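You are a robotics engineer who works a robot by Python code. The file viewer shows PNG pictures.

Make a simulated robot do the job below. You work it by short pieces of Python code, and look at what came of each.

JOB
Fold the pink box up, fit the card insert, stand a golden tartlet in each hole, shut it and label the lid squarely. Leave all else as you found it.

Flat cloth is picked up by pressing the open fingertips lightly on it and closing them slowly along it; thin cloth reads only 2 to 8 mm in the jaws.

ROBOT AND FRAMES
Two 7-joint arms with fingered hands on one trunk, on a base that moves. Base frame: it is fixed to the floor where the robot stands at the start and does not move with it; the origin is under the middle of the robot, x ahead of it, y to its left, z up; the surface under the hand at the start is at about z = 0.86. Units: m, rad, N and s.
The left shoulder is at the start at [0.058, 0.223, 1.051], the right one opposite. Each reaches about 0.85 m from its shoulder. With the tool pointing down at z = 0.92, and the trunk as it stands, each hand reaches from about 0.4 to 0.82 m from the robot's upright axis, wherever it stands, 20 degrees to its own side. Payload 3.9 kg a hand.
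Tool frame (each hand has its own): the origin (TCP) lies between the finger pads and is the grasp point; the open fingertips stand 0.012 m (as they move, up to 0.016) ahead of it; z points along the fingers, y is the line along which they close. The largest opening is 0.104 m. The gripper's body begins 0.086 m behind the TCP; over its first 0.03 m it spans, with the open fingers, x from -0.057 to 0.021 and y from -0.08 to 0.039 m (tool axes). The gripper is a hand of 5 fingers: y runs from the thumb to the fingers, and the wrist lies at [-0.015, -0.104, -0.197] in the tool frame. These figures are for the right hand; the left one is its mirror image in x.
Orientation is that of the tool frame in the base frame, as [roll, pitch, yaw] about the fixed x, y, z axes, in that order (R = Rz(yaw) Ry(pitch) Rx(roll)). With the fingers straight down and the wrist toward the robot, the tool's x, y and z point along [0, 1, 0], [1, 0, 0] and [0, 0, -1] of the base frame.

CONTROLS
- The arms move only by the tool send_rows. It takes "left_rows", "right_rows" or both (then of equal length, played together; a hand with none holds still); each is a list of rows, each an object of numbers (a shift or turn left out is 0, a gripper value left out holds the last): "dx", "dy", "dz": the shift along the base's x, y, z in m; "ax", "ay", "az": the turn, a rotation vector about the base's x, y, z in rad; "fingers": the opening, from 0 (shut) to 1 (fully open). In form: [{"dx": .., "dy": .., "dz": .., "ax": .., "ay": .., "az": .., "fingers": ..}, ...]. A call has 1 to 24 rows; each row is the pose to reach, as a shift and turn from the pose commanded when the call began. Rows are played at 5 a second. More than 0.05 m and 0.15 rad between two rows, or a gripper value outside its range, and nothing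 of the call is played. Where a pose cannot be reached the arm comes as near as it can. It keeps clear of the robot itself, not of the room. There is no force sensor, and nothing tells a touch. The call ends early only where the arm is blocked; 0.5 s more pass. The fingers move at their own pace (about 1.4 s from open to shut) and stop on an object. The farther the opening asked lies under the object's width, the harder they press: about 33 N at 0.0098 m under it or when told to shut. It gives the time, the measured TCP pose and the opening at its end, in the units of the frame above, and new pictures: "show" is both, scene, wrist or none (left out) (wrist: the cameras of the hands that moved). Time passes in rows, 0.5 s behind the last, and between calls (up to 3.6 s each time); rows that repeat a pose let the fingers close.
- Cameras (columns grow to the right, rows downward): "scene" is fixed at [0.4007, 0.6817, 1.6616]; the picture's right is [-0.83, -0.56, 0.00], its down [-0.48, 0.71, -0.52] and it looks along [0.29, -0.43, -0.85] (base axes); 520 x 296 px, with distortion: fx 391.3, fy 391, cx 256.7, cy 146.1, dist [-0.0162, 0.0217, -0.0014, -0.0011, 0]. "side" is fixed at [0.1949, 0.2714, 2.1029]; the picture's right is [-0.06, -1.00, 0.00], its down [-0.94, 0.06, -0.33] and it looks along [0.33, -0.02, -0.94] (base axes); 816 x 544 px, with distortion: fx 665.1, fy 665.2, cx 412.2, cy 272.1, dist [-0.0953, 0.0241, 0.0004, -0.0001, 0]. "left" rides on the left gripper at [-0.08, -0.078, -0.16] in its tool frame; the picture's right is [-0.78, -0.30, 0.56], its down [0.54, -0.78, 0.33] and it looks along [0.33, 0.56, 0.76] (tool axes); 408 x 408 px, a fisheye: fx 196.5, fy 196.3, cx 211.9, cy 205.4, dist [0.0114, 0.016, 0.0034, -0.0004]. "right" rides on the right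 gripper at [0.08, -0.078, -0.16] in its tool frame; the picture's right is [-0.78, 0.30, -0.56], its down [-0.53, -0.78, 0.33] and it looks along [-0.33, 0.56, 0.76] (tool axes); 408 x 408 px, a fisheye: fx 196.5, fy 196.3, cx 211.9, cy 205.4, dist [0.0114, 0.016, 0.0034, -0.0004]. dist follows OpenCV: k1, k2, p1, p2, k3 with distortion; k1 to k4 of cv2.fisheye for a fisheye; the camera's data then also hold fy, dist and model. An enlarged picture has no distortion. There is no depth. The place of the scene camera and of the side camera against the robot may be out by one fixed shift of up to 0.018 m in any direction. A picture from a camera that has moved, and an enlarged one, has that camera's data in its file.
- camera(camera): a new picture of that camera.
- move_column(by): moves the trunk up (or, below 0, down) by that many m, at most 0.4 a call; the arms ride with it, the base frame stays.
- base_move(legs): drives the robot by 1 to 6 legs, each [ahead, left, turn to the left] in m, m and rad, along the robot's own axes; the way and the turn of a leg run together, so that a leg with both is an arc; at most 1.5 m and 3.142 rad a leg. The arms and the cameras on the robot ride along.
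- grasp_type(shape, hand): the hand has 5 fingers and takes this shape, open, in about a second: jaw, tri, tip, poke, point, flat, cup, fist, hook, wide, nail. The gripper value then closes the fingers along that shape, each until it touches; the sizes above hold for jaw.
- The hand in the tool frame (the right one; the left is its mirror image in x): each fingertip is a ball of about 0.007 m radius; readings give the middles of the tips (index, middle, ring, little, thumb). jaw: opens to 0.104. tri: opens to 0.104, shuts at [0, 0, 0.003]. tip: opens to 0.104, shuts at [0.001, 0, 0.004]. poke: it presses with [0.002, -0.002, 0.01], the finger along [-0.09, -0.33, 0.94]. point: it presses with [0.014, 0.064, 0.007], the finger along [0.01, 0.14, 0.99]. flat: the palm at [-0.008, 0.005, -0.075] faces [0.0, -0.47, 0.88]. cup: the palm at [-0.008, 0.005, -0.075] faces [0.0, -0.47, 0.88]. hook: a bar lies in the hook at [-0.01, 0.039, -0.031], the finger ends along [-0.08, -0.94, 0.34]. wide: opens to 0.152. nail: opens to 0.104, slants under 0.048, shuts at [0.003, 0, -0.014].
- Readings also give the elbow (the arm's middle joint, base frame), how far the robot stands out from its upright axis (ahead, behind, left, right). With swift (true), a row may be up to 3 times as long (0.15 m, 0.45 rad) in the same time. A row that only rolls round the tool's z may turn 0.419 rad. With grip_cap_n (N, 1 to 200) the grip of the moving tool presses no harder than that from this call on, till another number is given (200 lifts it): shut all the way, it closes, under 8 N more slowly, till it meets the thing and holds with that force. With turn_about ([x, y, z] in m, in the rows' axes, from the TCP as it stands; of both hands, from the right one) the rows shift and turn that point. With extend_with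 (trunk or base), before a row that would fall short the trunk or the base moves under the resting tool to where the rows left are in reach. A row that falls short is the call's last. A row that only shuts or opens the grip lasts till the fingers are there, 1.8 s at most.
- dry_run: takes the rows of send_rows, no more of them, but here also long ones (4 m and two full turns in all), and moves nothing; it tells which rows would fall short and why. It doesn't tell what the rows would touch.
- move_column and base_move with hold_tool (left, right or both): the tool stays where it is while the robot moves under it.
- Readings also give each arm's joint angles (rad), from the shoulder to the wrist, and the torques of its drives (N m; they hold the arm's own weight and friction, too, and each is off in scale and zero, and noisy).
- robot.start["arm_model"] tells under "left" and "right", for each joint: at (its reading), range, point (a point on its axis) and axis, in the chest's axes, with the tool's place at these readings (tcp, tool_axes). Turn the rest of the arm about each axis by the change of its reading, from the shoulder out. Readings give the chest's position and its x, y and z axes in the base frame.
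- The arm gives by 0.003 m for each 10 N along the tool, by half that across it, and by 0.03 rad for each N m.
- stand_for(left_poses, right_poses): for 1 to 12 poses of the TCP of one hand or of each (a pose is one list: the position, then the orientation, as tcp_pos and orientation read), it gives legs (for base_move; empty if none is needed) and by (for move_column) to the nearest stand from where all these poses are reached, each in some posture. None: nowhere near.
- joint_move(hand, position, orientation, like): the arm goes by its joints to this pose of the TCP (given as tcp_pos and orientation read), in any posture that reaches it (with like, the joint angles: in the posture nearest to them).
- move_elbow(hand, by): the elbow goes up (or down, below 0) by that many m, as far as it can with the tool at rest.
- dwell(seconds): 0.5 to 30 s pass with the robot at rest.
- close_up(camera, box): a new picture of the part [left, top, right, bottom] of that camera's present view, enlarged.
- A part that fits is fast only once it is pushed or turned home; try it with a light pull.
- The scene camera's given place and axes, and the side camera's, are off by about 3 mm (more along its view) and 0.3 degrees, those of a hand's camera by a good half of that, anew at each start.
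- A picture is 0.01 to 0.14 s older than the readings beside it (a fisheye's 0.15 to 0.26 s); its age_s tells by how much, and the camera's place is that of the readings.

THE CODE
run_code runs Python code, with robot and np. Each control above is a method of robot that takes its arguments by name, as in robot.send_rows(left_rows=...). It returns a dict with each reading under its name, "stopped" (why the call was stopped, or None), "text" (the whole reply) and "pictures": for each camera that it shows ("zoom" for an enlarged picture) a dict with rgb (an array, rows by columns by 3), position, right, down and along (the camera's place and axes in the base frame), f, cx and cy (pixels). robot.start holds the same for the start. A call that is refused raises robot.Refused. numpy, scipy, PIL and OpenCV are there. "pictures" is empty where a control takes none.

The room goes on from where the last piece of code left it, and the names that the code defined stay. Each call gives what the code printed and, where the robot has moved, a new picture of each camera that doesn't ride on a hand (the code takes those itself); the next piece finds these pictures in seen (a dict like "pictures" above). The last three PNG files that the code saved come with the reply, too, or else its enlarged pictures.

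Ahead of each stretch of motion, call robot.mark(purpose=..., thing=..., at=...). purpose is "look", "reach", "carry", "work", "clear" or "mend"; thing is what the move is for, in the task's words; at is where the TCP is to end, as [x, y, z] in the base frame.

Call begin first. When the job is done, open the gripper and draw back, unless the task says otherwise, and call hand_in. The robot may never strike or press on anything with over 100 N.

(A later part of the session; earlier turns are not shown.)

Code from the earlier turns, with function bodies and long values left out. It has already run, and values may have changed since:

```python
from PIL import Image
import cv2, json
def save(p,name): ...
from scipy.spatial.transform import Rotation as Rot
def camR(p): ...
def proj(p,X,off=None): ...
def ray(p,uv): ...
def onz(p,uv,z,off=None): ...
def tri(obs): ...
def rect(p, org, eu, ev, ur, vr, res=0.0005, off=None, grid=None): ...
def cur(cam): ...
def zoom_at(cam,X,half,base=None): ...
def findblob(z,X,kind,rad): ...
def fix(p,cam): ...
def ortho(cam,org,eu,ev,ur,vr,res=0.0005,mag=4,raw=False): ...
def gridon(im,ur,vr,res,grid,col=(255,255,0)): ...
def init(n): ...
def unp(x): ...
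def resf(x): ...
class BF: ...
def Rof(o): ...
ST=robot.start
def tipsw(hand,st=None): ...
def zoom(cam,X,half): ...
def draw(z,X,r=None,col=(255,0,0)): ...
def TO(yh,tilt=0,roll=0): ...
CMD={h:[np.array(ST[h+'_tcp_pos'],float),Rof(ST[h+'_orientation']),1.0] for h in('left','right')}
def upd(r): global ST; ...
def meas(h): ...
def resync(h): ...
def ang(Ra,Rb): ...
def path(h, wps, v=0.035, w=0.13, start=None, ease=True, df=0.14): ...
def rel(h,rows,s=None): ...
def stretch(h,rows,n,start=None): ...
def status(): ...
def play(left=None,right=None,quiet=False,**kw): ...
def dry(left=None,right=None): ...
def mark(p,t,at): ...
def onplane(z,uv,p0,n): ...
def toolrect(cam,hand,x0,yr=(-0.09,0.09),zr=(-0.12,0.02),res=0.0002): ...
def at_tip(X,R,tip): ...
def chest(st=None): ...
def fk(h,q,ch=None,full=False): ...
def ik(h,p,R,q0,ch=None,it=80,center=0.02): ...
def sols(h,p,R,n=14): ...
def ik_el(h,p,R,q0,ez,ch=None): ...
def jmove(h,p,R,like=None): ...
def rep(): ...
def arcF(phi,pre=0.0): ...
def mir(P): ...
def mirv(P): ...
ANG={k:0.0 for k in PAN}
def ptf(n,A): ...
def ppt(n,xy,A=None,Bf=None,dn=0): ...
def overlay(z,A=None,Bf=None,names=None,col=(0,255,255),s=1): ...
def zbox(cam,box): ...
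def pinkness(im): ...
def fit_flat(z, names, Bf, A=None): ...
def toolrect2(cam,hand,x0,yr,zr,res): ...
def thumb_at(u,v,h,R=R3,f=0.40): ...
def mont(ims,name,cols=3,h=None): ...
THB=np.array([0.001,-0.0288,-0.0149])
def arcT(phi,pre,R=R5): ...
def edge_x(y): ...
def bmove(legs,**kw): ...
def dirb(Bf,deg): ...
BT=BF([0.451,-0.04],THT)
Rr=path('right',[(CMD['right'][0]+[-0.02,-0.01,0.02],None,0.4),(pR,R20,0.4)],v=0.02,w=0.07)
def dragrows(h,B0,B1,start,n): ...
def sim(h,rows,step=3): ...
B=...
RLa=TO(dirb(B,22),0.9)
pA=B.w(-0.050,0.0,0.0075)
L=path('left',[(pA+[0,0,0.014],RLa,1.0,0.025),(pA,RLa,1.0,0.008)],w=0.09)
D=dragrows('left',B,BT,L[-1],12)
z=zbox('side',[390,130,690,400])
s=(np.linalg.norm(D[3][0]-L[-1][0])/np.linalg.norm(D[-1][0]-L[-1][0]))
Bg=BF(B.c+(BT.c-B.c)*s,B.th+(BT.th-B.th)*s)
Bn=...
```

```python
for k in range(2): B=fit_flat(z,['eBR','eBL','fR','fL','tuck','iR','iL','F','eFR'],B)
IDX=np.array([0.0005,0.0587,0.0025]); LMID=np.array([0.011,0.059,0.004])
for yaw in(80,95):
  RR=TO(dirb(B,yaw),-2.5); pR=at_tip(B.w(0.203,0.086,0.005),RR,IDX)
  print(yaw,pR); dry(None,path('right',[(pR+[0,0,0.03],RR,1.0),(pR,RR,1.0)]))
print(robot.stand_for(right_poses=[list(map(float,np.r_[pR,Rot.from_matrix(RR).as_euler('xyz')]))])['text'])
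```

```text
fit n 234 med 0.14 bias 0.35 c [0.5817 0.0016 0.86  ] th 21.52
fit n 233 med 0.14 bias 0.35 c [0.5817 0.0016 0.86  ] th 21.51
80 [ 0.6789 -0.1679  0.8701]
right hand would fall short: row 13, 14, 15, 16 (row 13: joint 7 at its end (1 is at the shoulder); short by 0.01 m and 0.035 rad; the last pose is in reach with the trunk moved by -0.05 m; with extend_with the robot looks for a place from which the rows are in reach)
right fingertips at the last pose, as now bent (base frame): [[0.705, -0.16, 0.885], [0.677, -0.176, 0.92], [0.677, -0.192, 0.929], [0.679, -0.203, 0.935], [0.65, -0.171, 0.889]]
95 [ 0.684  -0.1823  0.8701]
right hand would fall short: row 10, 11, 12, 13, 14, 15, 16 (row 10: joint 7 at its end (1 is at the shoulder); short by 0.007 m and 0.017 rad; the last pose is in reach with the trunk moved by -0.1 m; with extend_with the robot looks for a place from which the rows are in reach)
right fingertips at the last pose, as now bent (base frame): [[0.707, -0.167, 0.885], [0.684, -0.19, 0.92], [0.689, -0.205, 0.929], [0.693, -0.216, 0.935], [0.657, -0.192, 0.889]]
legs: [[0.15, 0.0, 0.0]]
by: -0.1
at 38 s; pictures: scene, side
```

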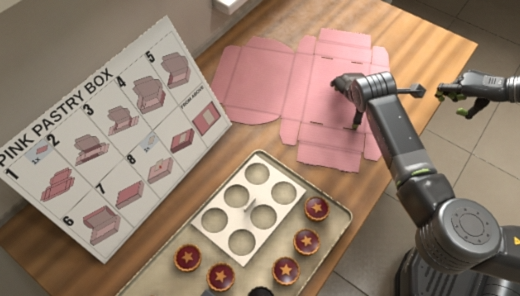

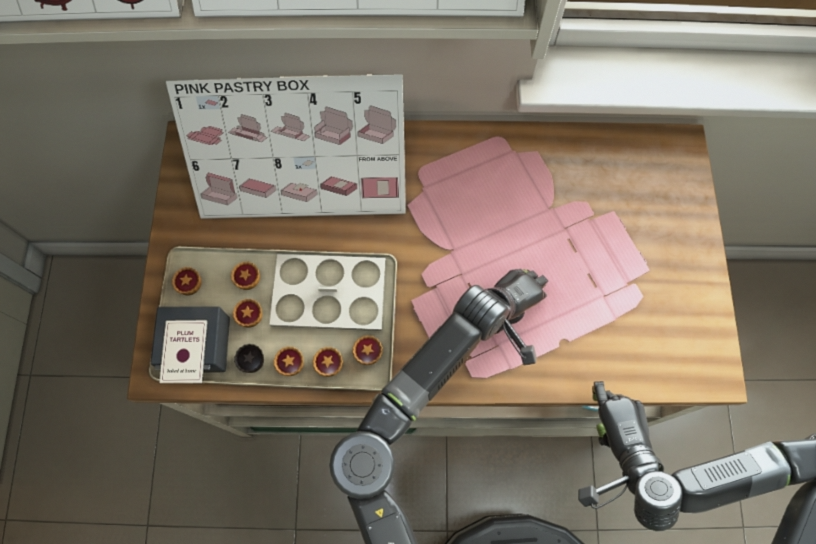

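```python
LTH=np.array([0,-0.0595,0.002])
RLb=TO(dirb(B,15),7); RRb=TO([np.cos(0.2),np.sin(0.2),0],-3)
pl=at_tip(B.w(-0.200,-0.081,0.006),RLb,LTH); pr=at_tip(B.w(0.200,-0.081,0.003),RRb,IDX)
L=path('left',[(CMD['left'][0]+[-0.01,0.015,0.02],None,1.0,0.015),(pl+[0,0,0.018],RLb,1.0,0.02),(pl,RLb,1.0,0.008)])
Rr=path('right',[(pr+[-0.03,0.01,0.025],RRb,1.0),(pr+[0,0,0.014],RRb,1.0,0.02),(pr,RRb,1.0,0.008)])
n=max(len(L),len(Rr)); L=stretch('left',L,n); Rr=stretch('right',Rr,n); print(n); dry(L,Rr)
mark('reach','pink box blank (notches by the front ears)',pr)
play(L,Rr); rep()
mont([zoom('left',tipsw('left')[4]-[0,0,0.005],34),zoom('right',tipsw('right')[0]-[0,0,0.005],34),zoom('scene',tipsw('right')[0],20),zoom('scene',tipsw('left')[4],20)],'b.png',2,h=500)
```

```text
11
every row is in reach
left fingertips at the last pose, as now bent (base frame): [[0.496, 0.061, 0.879], [0.511, 0.069, 0.879], [0.525, 0.079, 0.882], [0.534, 0.092, 0.901], [0.433, 0.155, 0.868]]
right fingertips at the last pose, as now bent (base frame): [[0.548, -0.218, 0.883], [0.521, -0.234, 0.918], [0.521, -0.25, 0.927], [0.523, -0.261, 0.933], [0.493, -0.229, 0.887]]
left tcp [0.4662 0.1111 0.8752] err mm [-1.8  0.4 -0. ] rot [-0.2  0.2  0.1] w 0.1029 elbow [0.1835, 0.4394, 1.0685] q [1.834, 0.768, -1.674, 1.623, 1.723, -0.764, -0.122]
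right tcp [ 0.5219 -0.2253  0.8727] err mm [-0.6  1.   4.1] rot [ 0.1 -0.1  0.2] w 0.098 elbow [0.184, -0.4407, 1.0643] q [1.81, 0.778, -1.6, 1.477, -1.831, 1.073, -2.569]
t 43.0 chest [-0.0994, -0.0001, 1.0553]
left tips(box mm) [[-87.1, -57.7, 19.7], [-89.8, -41.2, 18.9], [-94.8, -24.3, 20.9], [-104.1, -11.3, 40.3], [-201.5, -82.9, 7.3]] 
  tool [[-5.6, 57.8, 2.6], [11.0, 59.4, 3.5], [28.6, 59.2, 1.4], [43.5, 56.0, -18.6], [-0.1, -59.9, 0.6]] tq [14.09, 0.2, 6.11, -1.39, 0.09, 0.54, -0.14]
right tips(box mm) [[199.5, -82.9, 8.3], [197.7, -141.7, 60.2], [212.8, -147.7, 68.8], [224.0, -150.2, 74.8], [178.8, -197.6, 13.9]] 
  tool [[-0.6, 57.1, 1.6], [-8.8, -3.7, -47.4], [-24.7, -7.4, -55.9], [-36.1, -8.3, -61.8], [0.2, -59.6, 1.8]] tq [15.28, -0.24, 6.16, 0.31, -0.5, -0.26, 0.19]
at 43 s; pictures: scene, side, b.png
```

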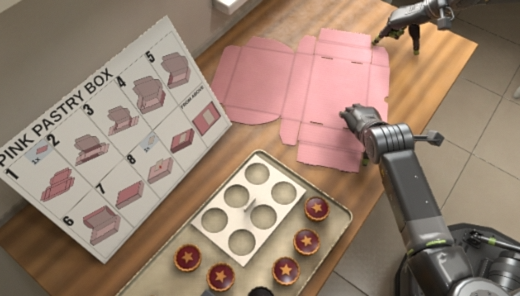

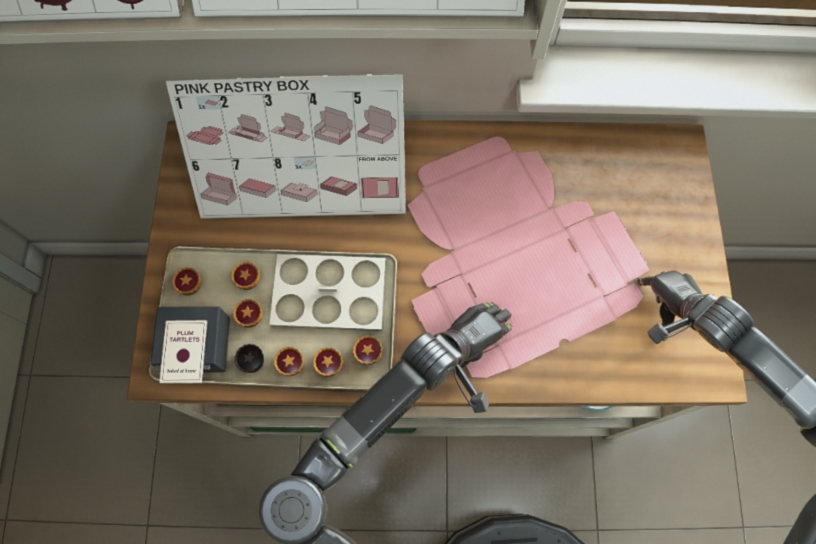

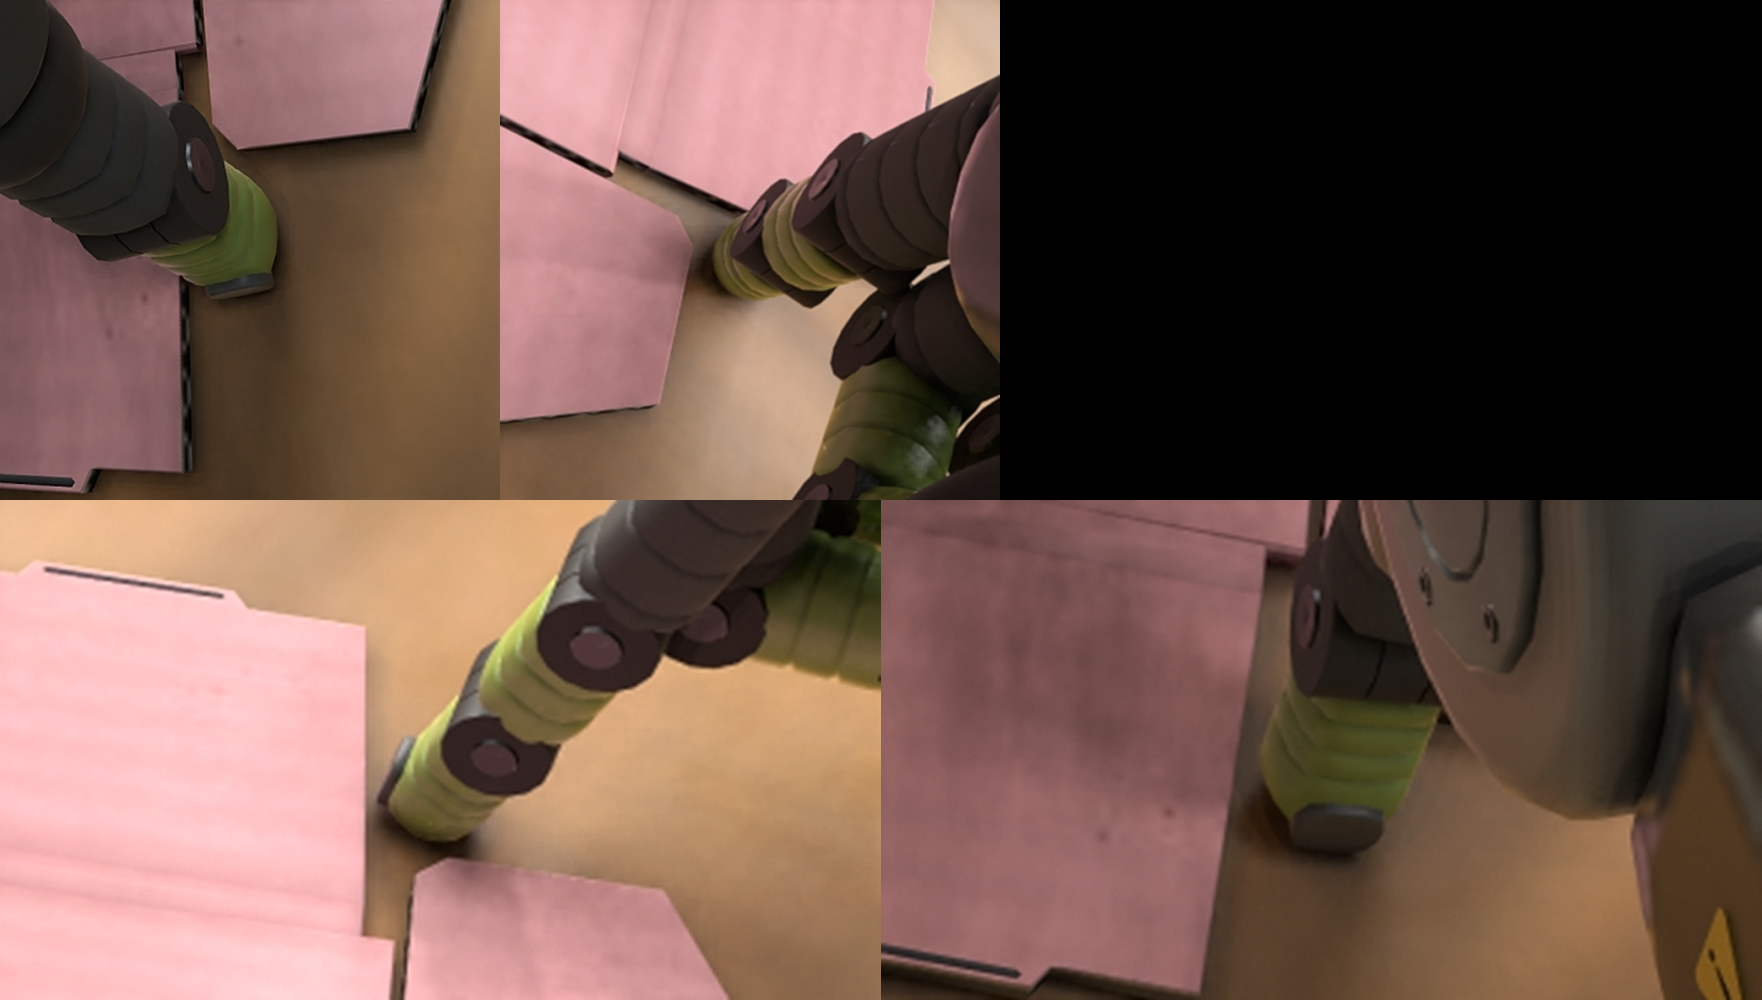

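```python
def two(Bs,ul,v,hl,hr,RL_): return (at_tip(Bs.w(-ul,v,hl),RL_,LTH),RL_,1.0),(at_tip(Bs.w(ul,v,hr),RRb,IDX),RRb,1.0)
L=[];Rr=[]
for u,v in((0.199,-0.078),(0.195,-0.0755),(0.191,-0.0755),(0.187,-0.076)):
    a,b=two(B,u,v,0.004,0.0015,RLb); L.append(a); Rr.append(b)
n=12; sp=np.ones(n); sp[0]=sp[-1]=0.4
for s in np.cumsum(sp)/sp.sum():
    Bs=BF(B.c+(BT.c-B.c)*s,B.th+(BT.th-B.th)*s); a,b=two(Bs,0.187,-0.076,0.004,0.0015,TO(dirb(Bs,15+7*s),7)); L.append(a); Rr.append(b)
dry(L,Rr)
mark('carry','pink box blank (to the table edge)',Rr[-1][0])
play(L,Rr)
z=zbox('side',[390,190,690,460]); Bn=BT
for k in range(3): Bn=fit_flat(z,['F','eFR','eFL','eBR','eBL','fR','fL','tuck','iR','iL'],Bn)
Image.fromarray(overlay(z,Bf=Bn,s=1.5)).save('a.png')
```

```text
every row is in reach
left fingertips at the last pose, as now bent (base frame): [[0.416, 0.039, 0.877], [0.433, 0.043, 0.877], [0.45, 0.047, 0.88], [0.462, 0.057, 0.899], [0.385, 0.151, 0.865]]
right fingertips at the last pose, as now bent (base frame): [[0.361, -0.221, 0.864], [0.304, -0.242, 0.917], [0.305, -0.258, 0.926], [0.307, -0.269, 0.932], [0.245, -0.245, 0.871]]
left tcp [0.4049 0.0967 0.8745] err mm [-0.4  1.1  1.3] rot [0.5 0.3 0.2] w 0.0969 elbow [0.1773, 0.4496, 1.0588] q [1.794, 0.815, -1.602, 1.73, 1.909, -0.866, -0.443]
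right tcp [ 0.3056 -0.2332  0.8714] err mm [-0.8  0.8  4.3] rot [ 0.2 -0.6 -0.2] w 0.0989 elbow [0.0604, -0.5301, 1.0631] q [1.887, 1.255, -1.627, 2.358, -1.977, 1.236, -2.152]
t 46.7 chest [-0.0995, -0.0006, 1.0545]
fit n 242 med 0.22 bias 0.54 c [ 0.4571 -0.0432  0.86  ] th -1.89
fit n 242 med 0.22 bias 0.54 c [ 0.4571 -0.0432  0.86  ] th -1.9
fit n 242 med 0.22 bias 0.54 c [ 0.4571 -0.0432  0.86  ] th -1.9
at 47 s; pictures: scene, side, a.png
```

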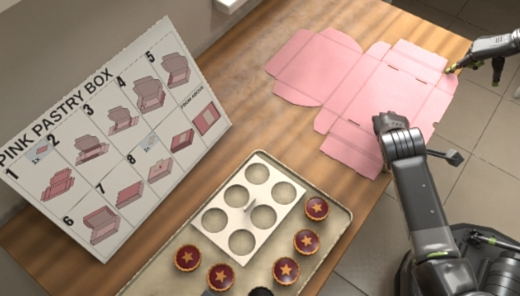

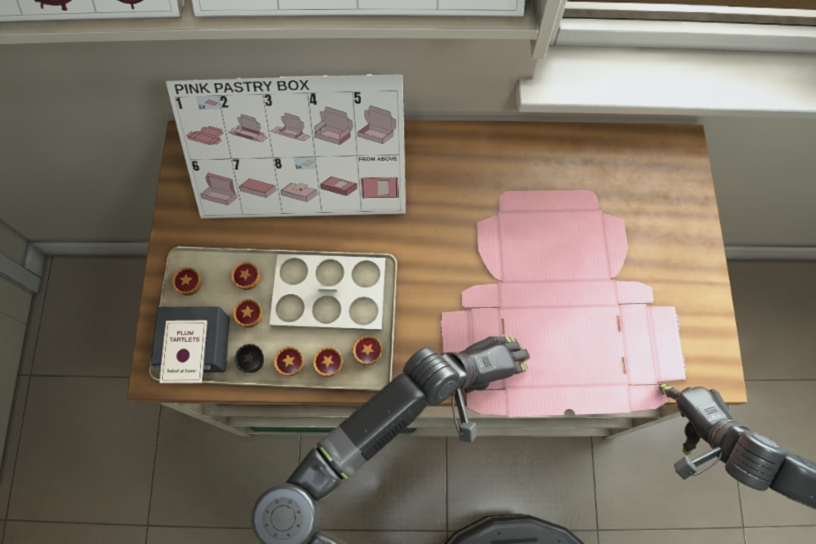

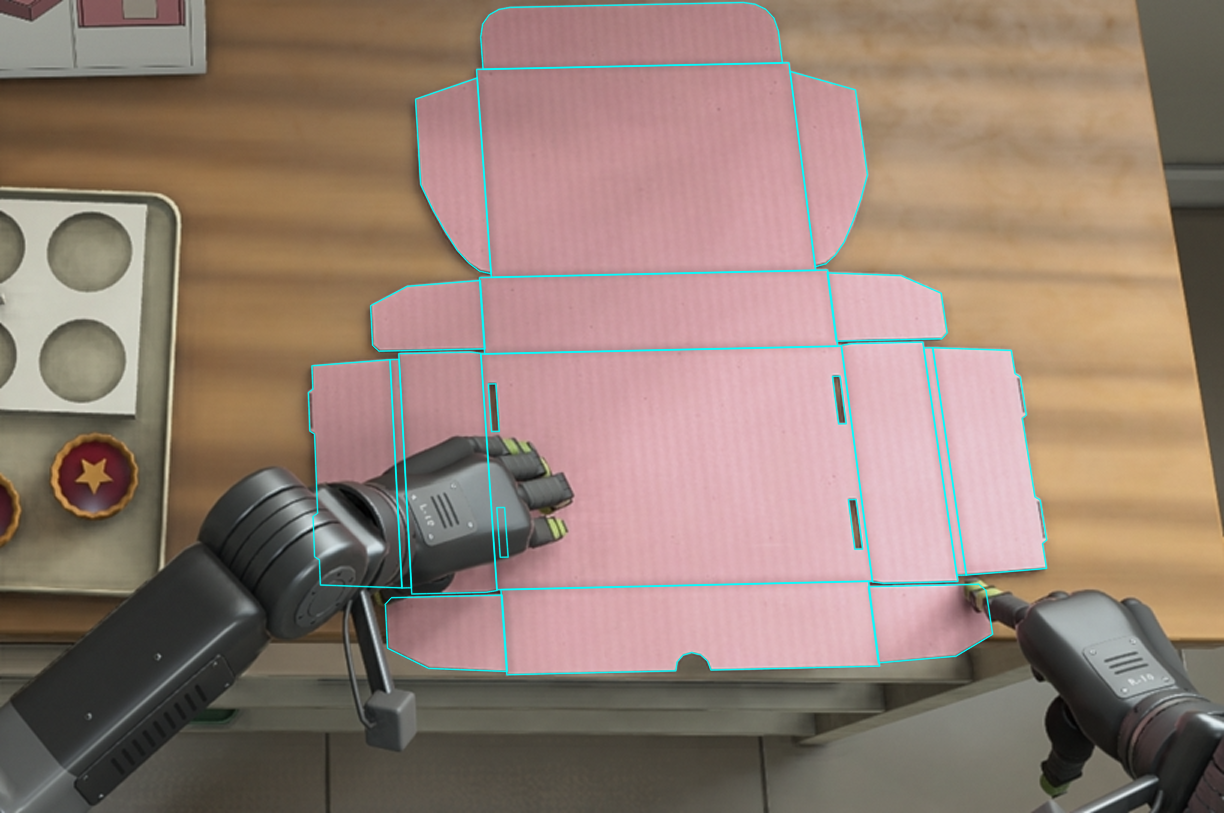

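```python
B=Bn
R26=TO(dirb(B,98),26)
def tF(v,h,u=0.055,R=R26): return (at_tip(B.w(u,v,h),R,THB),R,0.4)
RLa=TO(dirb(B,22),0.9); pA=B.w(-0.048,0.0,0.005)
L=path('left',[(CMD['left'][0]+[0.002,0.002,0.014],None,1.0,0.012),(pA+[-0.01,0.02,0.022],RLa,1.0,0.025),(pA,RLa,1.0,0.008)])
Rr=path('right',[(CMD['right'][0]+[-0.002,-0.002,0.014],None,1.0,0.012),tF(-0.146,0.018,0.075)+(0.03,),tF(-0.144,-0.004)+(0.012,),tF(-0.139,-0.0125)+(0.008,),tF(-0.122,-0.0125)+(0.008,)],w=0.09)
print(len(L),len(Rr)); dry(L,Rr)
mark('reach','pink box front wall',Rr[-1][0])
play(L,Rr); rep()
T=tipsw('right')
mont([zoom('right',T[[0,4]].mean(0),45),zoom('left',T[[0,4]].mean(0),45)],'b.png',2,h=600)
```

```text
10 14
every row is in reach
left fingertips at the last pose, as now bent (base frame): [[0.471, -0.051, 0.863], [0.488, -0.047, 0.862], [0.504, -0.042, 0.865], [0.517, -0.034, 0.885], [0.437, 0.057, 0.862]]
right fingertips at the last pose, as now bent (base frame): [[0.418, -0.084, 0.875], [0.34, -0.102, 0.89], [0.336, -0.119, 0.896], [0.333, -0.13, 0.901], [0.311, -0.096, 0.821]]
left tcp [0.4572 0.0042 0.8723] err mm [-1.5 -0.6  7.3] rot [-0.8 -0.3  0.1] w 0.1022 elbow [0.244, 0.3464, 1.0767] q [1.831, 0.447, -1.655, 1.403, 1.871, -0.895, -0.344]
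right tcp [ 0.3628 -0.091   0.8493] err mm [-2.9  0.7  2.6] rot [0.2 0.1 0.2] w 0.0419 elbow [0.2042, -0.4148, 1.0759] q [1.866, 0.677, -1.981, 2.377, -2.855, 1.459, -1.288]
t 50.4 chest [-0.1004, -0.0001, 1.0551]
left tips(box mm) [[8.3, 15.1, 11.5], [3.4, 30.3, 11.2], [-3.3, 47.3, 12.7], [-12.4, 59.7, 32.6], [-102.2, -24.2, 9.5]] 
  tool [[-5.6, 57.8, 2.6], [10.3, 58.9, 2.9], [28.6, 59.2, 1.4], [43.5, 56.0, -18.6], [-0.4, -59.4, 1.0]] tq [11.82, 0.08, 2.4, -1.65, -0.45, -0.12, -0.19]
right tips(box mm) [[47.5, -74.5, 13.7], [63.1, -115.2, 30.3], [79.4, -119.4, 35.8], [93.3, -120.7, 40.5], [53.0, -124.2, -8.6]] 
  tool [[0.8, 27.3, -13.8], [-8.8, -3.7, -47.4], [-24.3, -7.1, -55.2], [-37.9, -7.9, -60.9], [2.4, -27.4, -15.6]] tq [12.65, -1.28, 6.55, 0.83, -1.2, 0.33, 0.1]
at 50 s; pictures: scene, side, b.png
```

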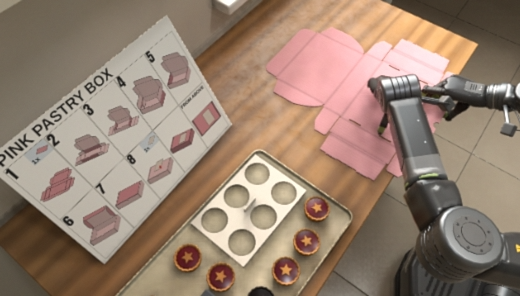

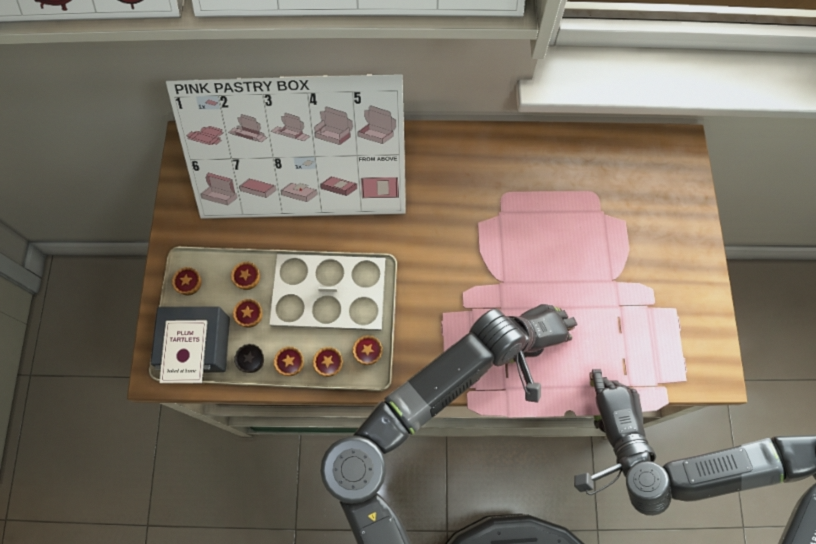

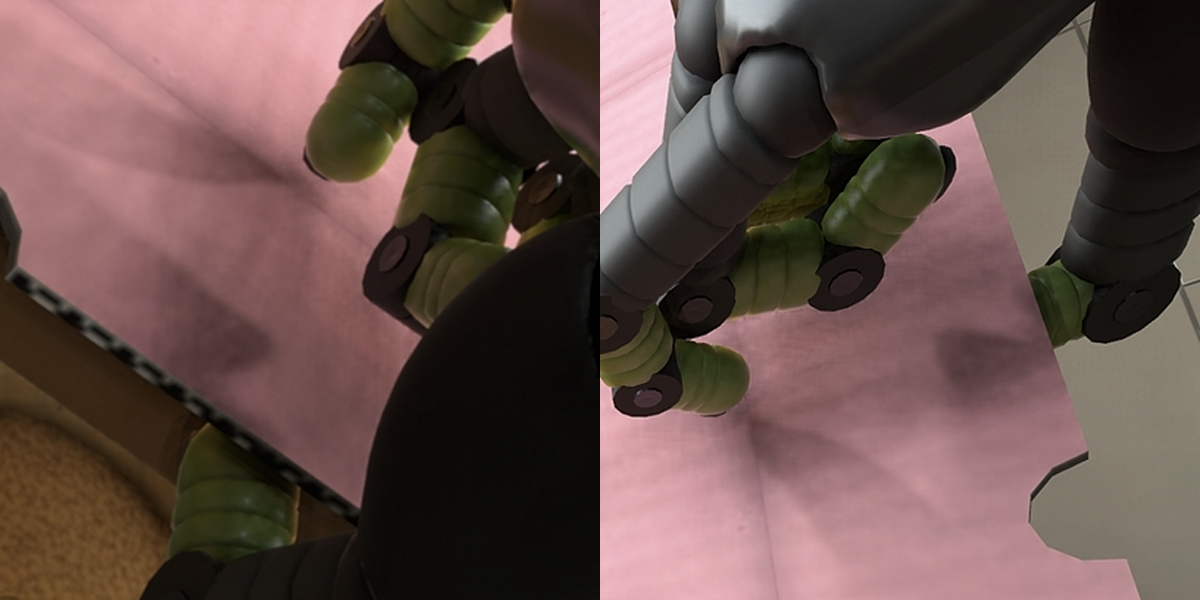

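```python
def arcW(phi,r=0.043,o=0.0085,tilt=None):
    a=np.radians(phi); tilt=np.interp(phi,[0,30,90],[26,24,14]) if tilt is None else tilt
    return tF(-0.0775-r*np.cos(a)-o*np.sin(a)+0.002, 0.001+r*np.sin(a)-o*np.cos(a)-0.003,R=TO(dirb(B,98),tilt))
rows=[arcW(ph,r=np.interp(ph,[0,40],[0.045,0.042])) for ph in(5,13,24,36,48,60,72,84,96,106,112)]
dry(None,rows)
mark('work','pink box front wall',rows[-1][0])
play(right=rows); rep()
z=zbox('side',[420,280,720,460]); Bn=fit_flat(zbox('side',[390,180,690,450]),['eBR','eBL','fR','fL','tuck','iR','iL'],B)
mont([overlay(z,{'F':112},Bn),zoom('scene',B.w(0,-0.07,0.03),90),zoom('left',B.w(0.05,-0.07,0.03),80),zoom('right',B.w(0.0,-0.07,0.03),80)],'a.png',2,h=500)
```

```text
every row is in reach
right fingertips at the last pose, as now bent (base frame): [[0.44, -0.089, 0.915], [0.403, -0.103, 0.94], [0.4, -0.119, 0.947], [0.399, -0.132, 0.952], [0.386, -0.094, 0.903]]
left tcp [0.4589 0.0034 0.8721] err mm [ 0.2 -1.4  7.1] rot [-0.6 -0.4  0.3] w 0.0984 elbow [0.2442, 0.3463, 1.0745] q [1.841, 0.447, -1.653, 1.407, 1.866, -0.894, -0.335]
right tcp [ 0.4167 -0.0926  0.8959] err mm [-2.5  1.   3.3] rot [ 0.4 -0.2  0.2] w 0.0422 elbow [0.1942, -0.4142, 1.118] q [2.046, 0.681, -1.859, 2.122, -2.34, 1.218, -1.585]
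t 53.1 chest [-0.0982, 0.0002, 1.0515]
left tips(box mm) [[9.0, 17.0, 11.1], [5.2, 32.0, 9.7], [-2.7, 49.2, 12.5], [-11.8, 61.5, 32.4], [-101.8, -22.5, 8.5]] 
  tool [[-5.6, 57.8, 2.6], [9.7, 59.9, 4.1], [28.6, 59.2, 1.4], [43.5, 56.0, -18.6], [-0.1, -59.7, 1.9]] tq [10.39, -0.27, 2.07, 0.13, 0.44, -1.17, -0.07]
right tips(box mm) [[46.8, -16.0, 56.0], [61.9, -52.6, 80.9], [78.0, -55.5, 87.5], [91.8, -55.7, 92.7], [53.6, -69.4, 44.6]] 
  tool [[0.8, 27.3, -13.8], [-8.8, -3.7, -47.4], [-24.3, -7.1, -55.2], [-37.9, -7.9, -60.9], [1.6, -27.6, -16.0]] tq [15.33, -2.11, 8.25, -1.87, -1.74, -0.28, 0.26]
fit n 23 med 0.53 bias 0.33 c [ 0.4602 -0.0399  0.86  ] th -1.61
at 55 s; pictures: scene, side, a.png
```

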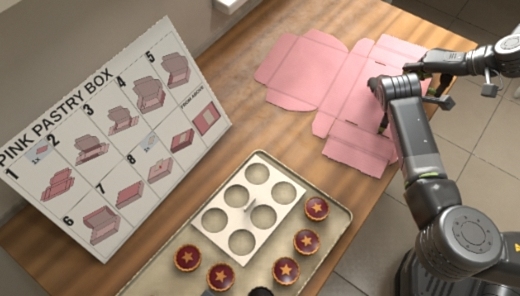

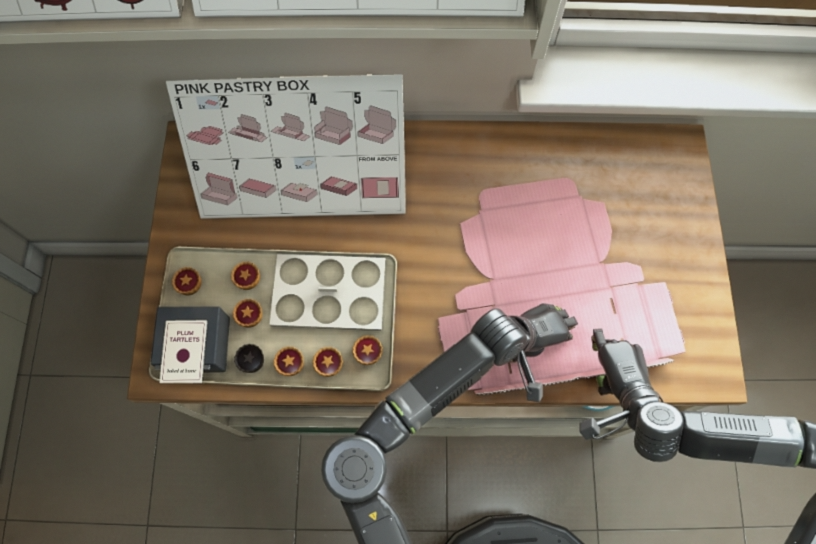

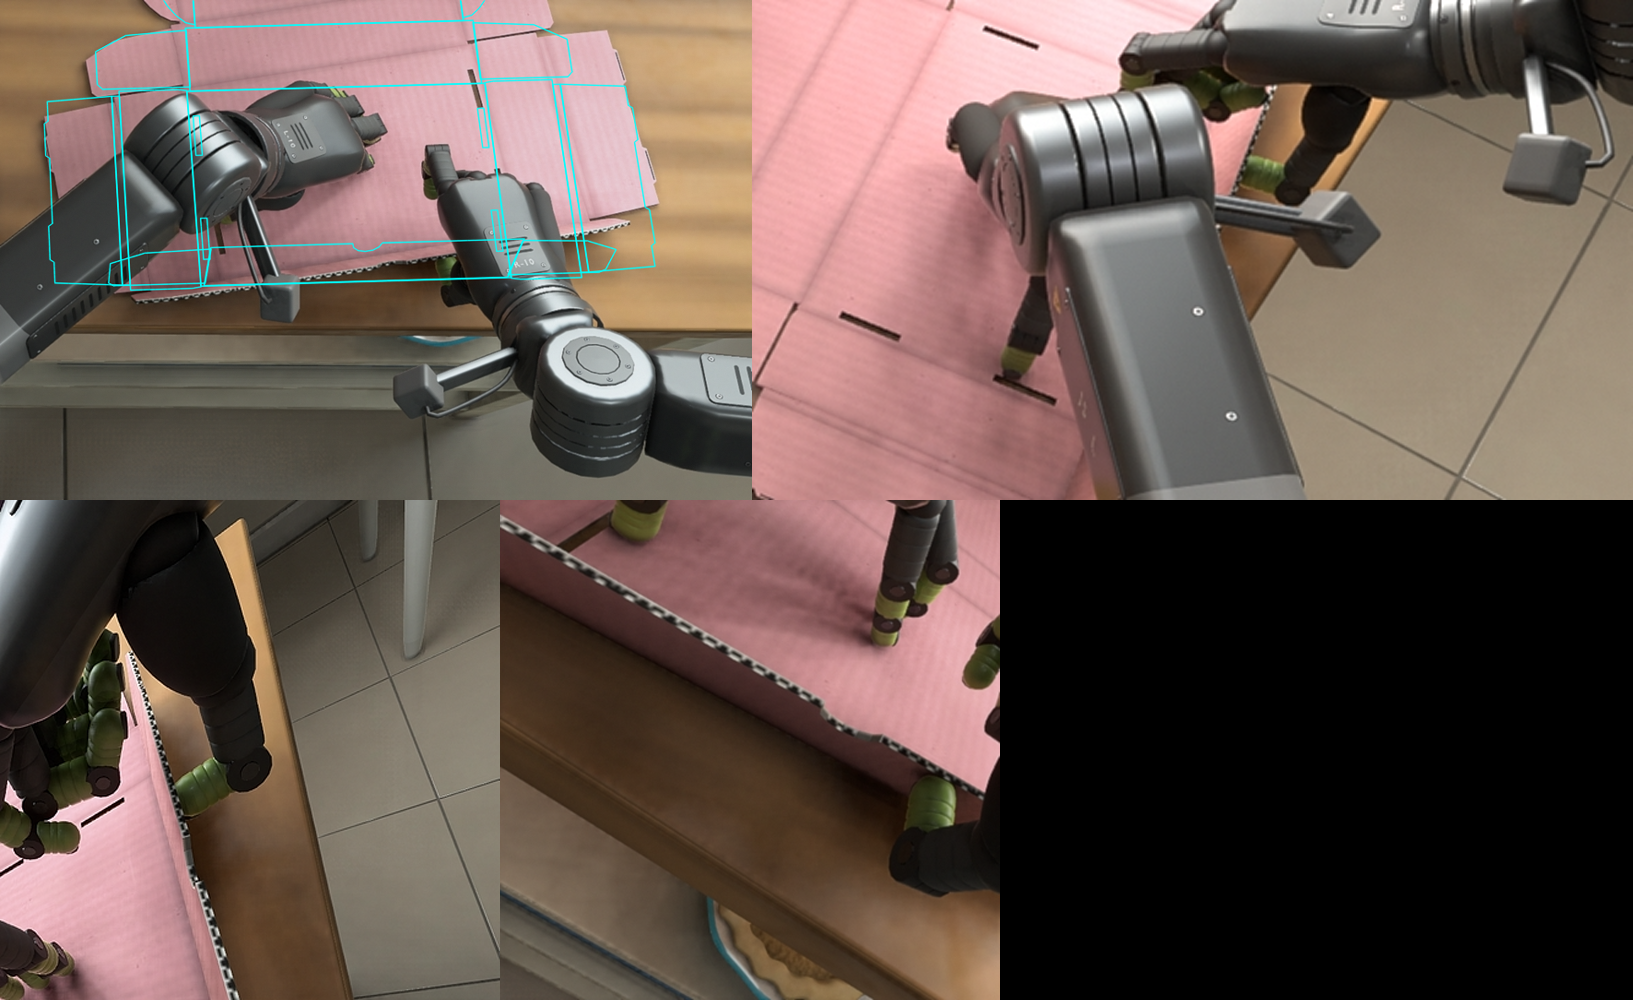

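```python
z=zbox('side',[390,165,700,440]); Bn=BF([0.472,-0.035],np.radians(5))
for k in range(4): Bn=fit_flat(z,['eBR','eBL','fR','fL','tuck','iR','iL'],Bn)
B=Bn
def multi(z,n,vals,A=None,names=None,s=1):
    cols=[(0,255,255),(255,255,0),(0,255,0),(255,0,0)]; z=dict(z)
    if s!=1:
        z['rgb']=cv2.resize(z['rgb'],None,fx=s,fy=s,interpolation=cv2.INTER_CUBIC); z['f']=z['f']*s; z['cx']=(z['cx']+.5)*s-.5; z['cy']=(z['cy']+.5)*s-.5
        if 'fy' in z: z['fy']*=s
    for v,c in zip(vals,cols): z['rgb']=overlay(z,{**(A or ANG),n:v},names=names or [n],col=c)
    return z['rgb']
rep()
mont([multi(zoom('side',B.w(0,-0.07,0.03),130),'F',[70,80,90],names=['F','eFR','eFL','base'],s=2)],'a.png',1)
```

```text
fit n 181 med 0.21 bias 0.44 c [ 0.4783 -0.0442  0.86  ] th 5.91
fit n 180 med 0.21 bias 0.44 c [ 0.4783 -0.0442  0.86  ] th 5.91
fit n 180 med 0.21 bias 0.44 c [ 0.4783 -0.0442  0.86  ] th 5.91
fit n 180 med 0.21 bias 0.44 c [ 0.4783 -0.0442  0.86  ] th 5.91
left tips(box mm) [[8.0, -5.4, 11.1], [6.3, 10.0, 9.7], [0.8, 28.1, 12.5], [-6.6, 41.5, 32.4], [-107.1, -29.4, 8.5]] 
  tool [[-5.6, 57.8, 2.6], [9.7, 59.9, 4.1], [28.6, 59.2, 1.4], [43.5, 56.0, -18.6], [-0.1, -59.7, 1.9]] tq [10.39, -0.27, 2.07, 0.13, 0.44, -1.17, -0.07]
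right tips(box mm) [[41.0, -43.2, 56.0], [51.0, -81.5, 80.9], [66.6, -86.6, 87.5], [80.2, -88.6, 92.7], [40.4, -97.0, 44.6]] 
  tool [[0.8, 27.3, -13.8], [-8.8, -3.7, -47.4], [-24.3, -7.1, -55.2], [-37.9, -7.9, -60.9], [1.6, -27.6, -16.0]] tq [15.33, -2.11, 8.25, -1.87, -1.74, -0.28, 0.26]
at 60 s; pictures: a.png
```

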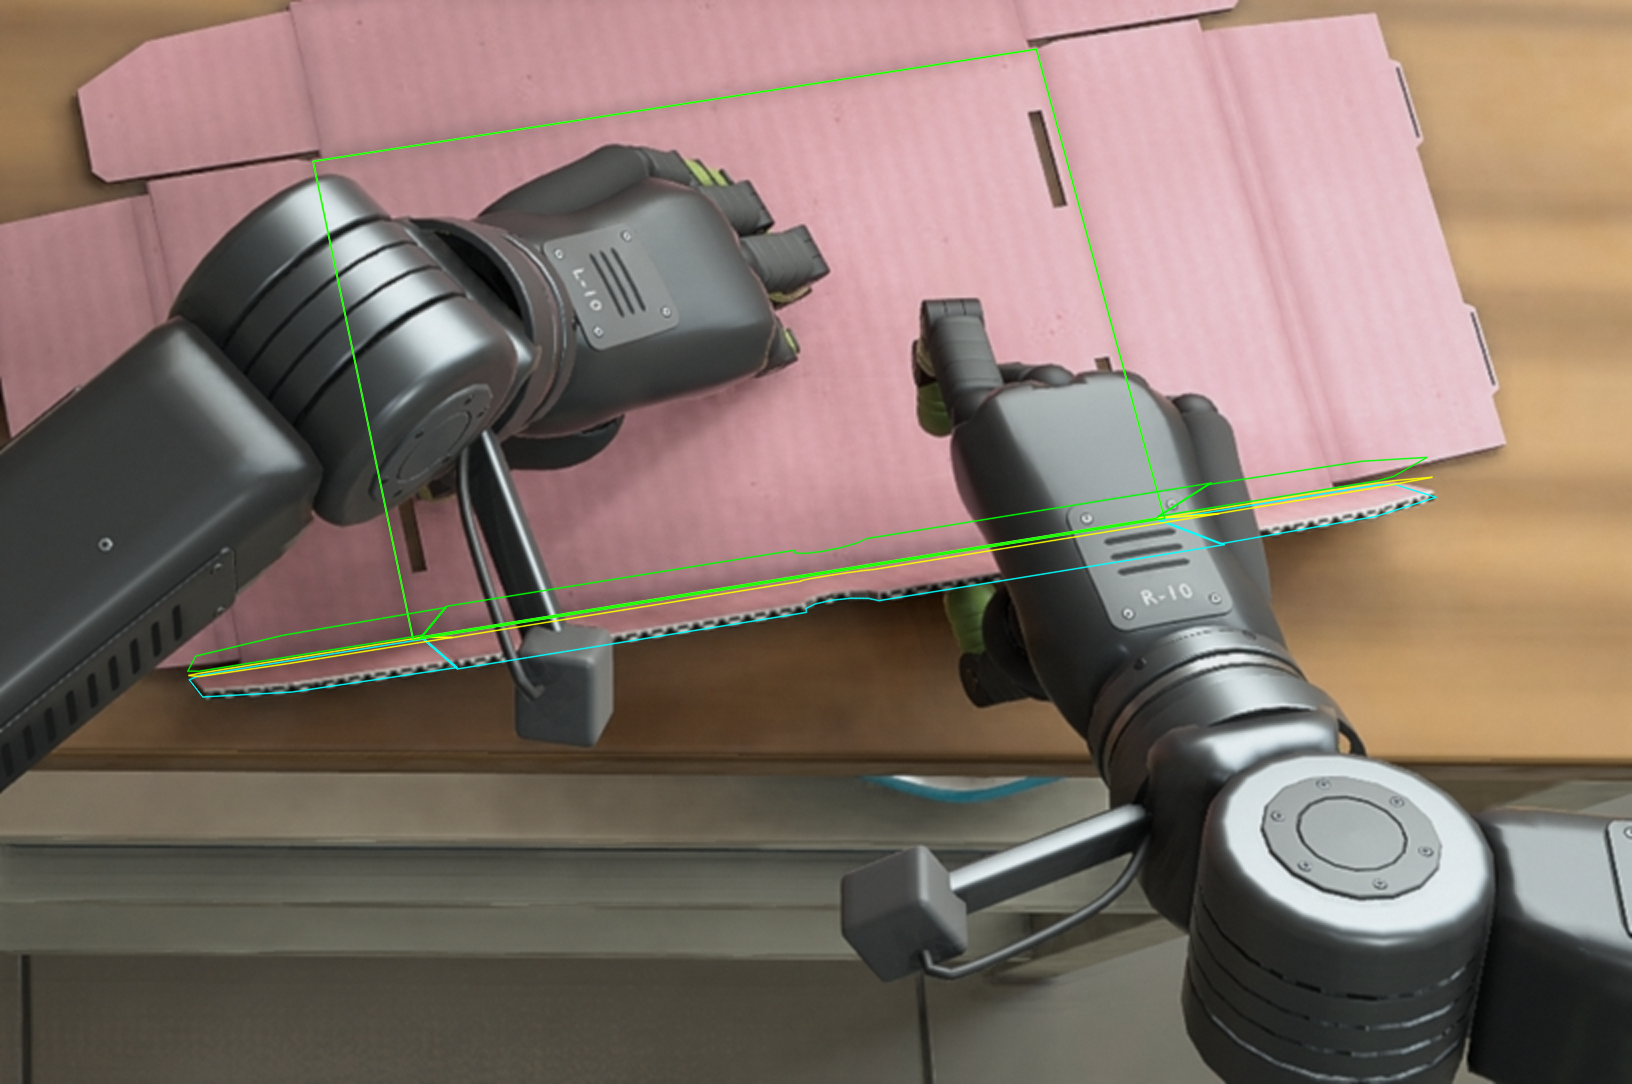

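```python
pL,RL_,_=CMD['left']
RLp=Rot.from_rotvec(RL_[:,0]*np.radians(1.5)).as_matrix()@RL_
print('y z-comp',RL_[2,1],RLp[2,1])
L=[(pL+[0,0,-0.004],RLp,1.0),(pL+[0,0,-0.008],RLp,1.0)]
Rcur=CMD['right'][1]
def arcW(phi,r=0.045,o=0.0085,u=0.04):
    a=np.radians(phi); return tF(-0.0775-r*np.cos(a)-o*np.sin(a)+0.004, 0.001+r*np.sin(a)-o*np.cos(a)-0.003,u,R=Rcur)
rows=[tuple(CMD['right'])]*2+[arcW(ph) for ph in(82,92,102,110,116)]
print(rows[2][0]-rows[1][0])
mark('work','pink box front wall',rows[-1][0])
play(L,rows); 
def refit(names,guess=None,box=(390,165,700,440),n=3):
    global B
    z=zbox('side',box); Bn=guess or B
    import io,contextlib
    with contextlib.redirect_stdout(io.StringIO()):
        for k in range(n-1): Bn=fit_flat(z,names,Bn,ANG)
    B=fit_flat(z,names,Bn,ANG); return z
refit(['eBR','eBL','fR','fL','tuck','iR','iL']); rep()
mont([multi(zoom('side',B.w(0,-0.07,0.03),130),'F',[100,110,120],names=['F','eFR','eFL','base'],s=2)],'a.png',1)
```

```text
y z-comp 0.015707317311820675 -0.010471784116245799
[0.007  0.0028 0.0013]
left tcp [0.4582 0.0021 0.8728] err mm [-0.5 -2.7 15.8] rot [-1.6 -1.3  0.3] w 0.093 elbow [0.2405, 0.3457, 1.0748] q [1.841, 0.442, -1.655, 1.407, 1.855, -0.895, -0.33]
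right tcp [ 0.4483 -0.0872  0.8988] err mm [-4.5  0.8  4.1] rot [ 0.5 -0.   0.1] w 0.0422 elbow [0.2056, -0.4037, 1.1196] q [2.028, 0.635, -1.85, 1.988, -2.311, 1.159, -1.651]
t 61.6 chest [-0.1014, 0.0008, 1.0527]
fit n 180 med 0.2 bias 0.47 c [ 0.4787 -0.0443  0.86  ] th 5.98
left tips(box mm) [[9.2, -6.5, 11.6], [5.9, 10.4, 10.5], [2.0, 26.9, 13.2], [-5.2, 40.2, 33.3], [-103.2, -29.8, 9.9]] 
  tool [[-5.6, 57.8, 2.6], [11.6, 58.8, 3.9], [28.6, 59.2, 1.4], [43.5, 56.0, -18.6], [-0.2, -56.8, 1.5]] tq [4.75, -0.05, -2.91, -0.53, -0.67, -1.76, -0.17]
right tips(box mm) [[38.8, -11.5, 58.8], [48.8, -49.7, 83.8], [64.4, -54.9, 90.4], [78.0, -57.0, 95.6], [35.3, -67.0, 46.6]] 
  tool [[0.8, 27.3, -13.8], [-8.8, -3.7, -47.4], [-24.3, -7.1, -55.2], [-37.9, -7.9, -60.9], [4.4, -29.5, -15.4]] tq [15.45, -1.51, 7.79, -2.35, -1.95, -0.26, 0.36]
at 64 s; pictures: scene, side, a.png
```

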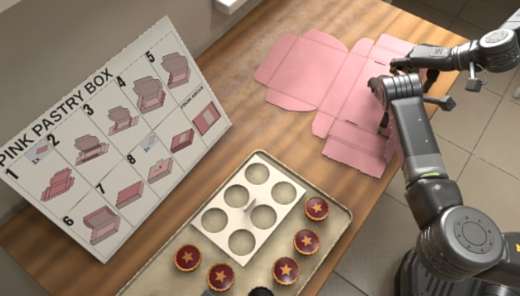

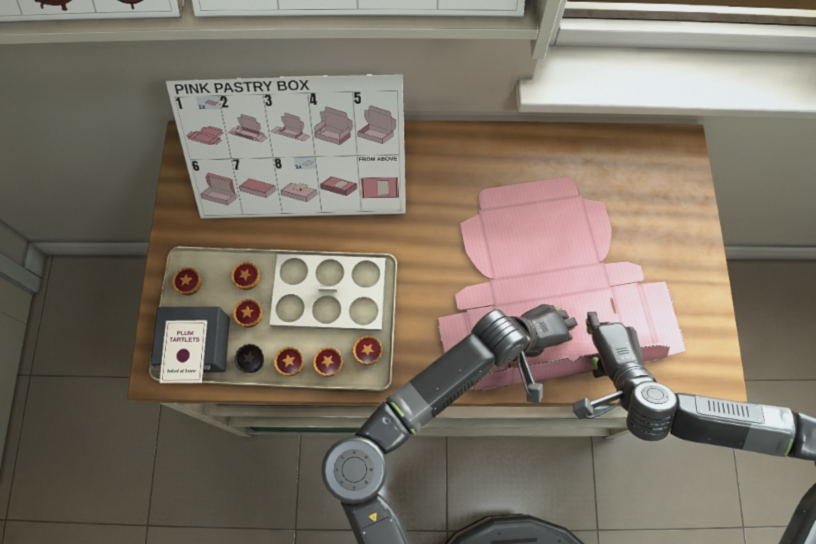

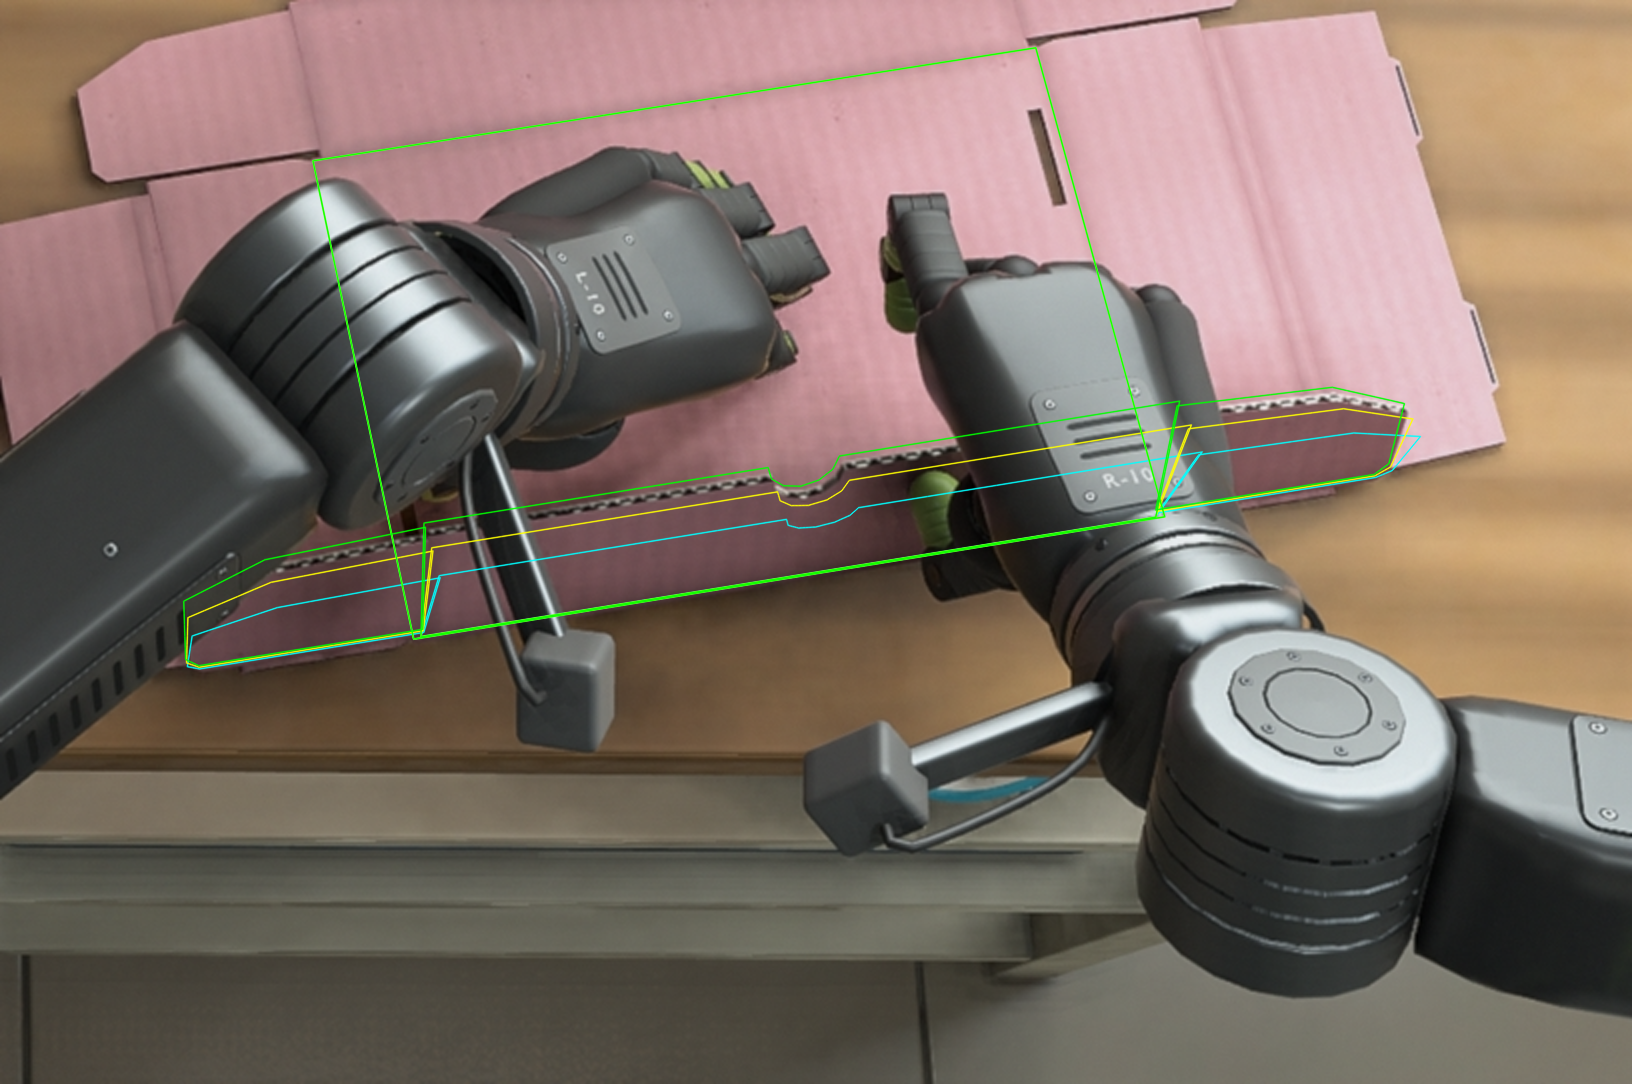

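```python
rows=[arcW(ph) for ph in(106,92,80,72)]
mark('clear','pink box front wall',rows[-1][0])
play(right=rows); rep()
mont([multi(zoom('side',B.w(0,-0.07,0.03),130),'F',[70,80,90],names=['F','eFR','eFL'],s=1.5)],'a.png',1)
mont([zoom('left',tipsw('right')[4],40),zoom('right',tipsw('right')[4],40)],'b.png',2)
```

```text
left tcp [0.4583 0.0032 0.8722] err mm [-0.4 -1.6 15.2] rot [-1.7 -1.4  0.2] w 0.0927 elbow [0.2424, 0.3442, 1.0729] q [1.829, 0.44, -1.656, 1.4, 1.857, -0.892, -0.339]
right tcp [ 0.4167 -0.0895  0.8926] err mm [-2.6  2.1  1.9] rot [0.2 0.1 0.2] w 0.0423 elbow [0.1964, -0.4093, 1.1227] q [2.028, 0.665, -1.869, 2.105, -2.349, 1.213, -1.58]
t 65.9 chest [-0.1027, -0.0004, 1.0575]
left tips(box mm) [[8.1, -6.4, 11.0], [4.7, 10.4, 10.6], [1.0, 27.0, 12.7], [-6.2, 40.3, 32.7], [-103.2, -31.1, 9.7]] 
  tool [[-5.6, 57.8, 2.6], [11.6, 58.6, 3.2], [28.6, 59.2, 1.4], [43.5, 56.0, -18.6], [-2.0, -56.1, 1.0]] tq [5.44, -0.08, -2.66, -0.66, -0.88, -1.3, -0.12]
right tips(box mm) [[37.7, -43.2, 52.6], [47.5, -81.3, 77.7], [63.1, -86.4, 84.4], [76.7, -88.5, 89.7], [34.6, -99.4, 40.3]] 
  tool [[0.8, 27.3, -13.8], [-8.8, -3.7, -47.4], [-24.3, -7.1, -55.2], [-37.9, -7.9, -60.9], [4.1, -30.2, -15.4]] tq [13.87, -1.47, 6.73, -0.85, -1.06, 0.07, 0.1]
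at 67 s; pictures: scene, side, a.png, b.png
```

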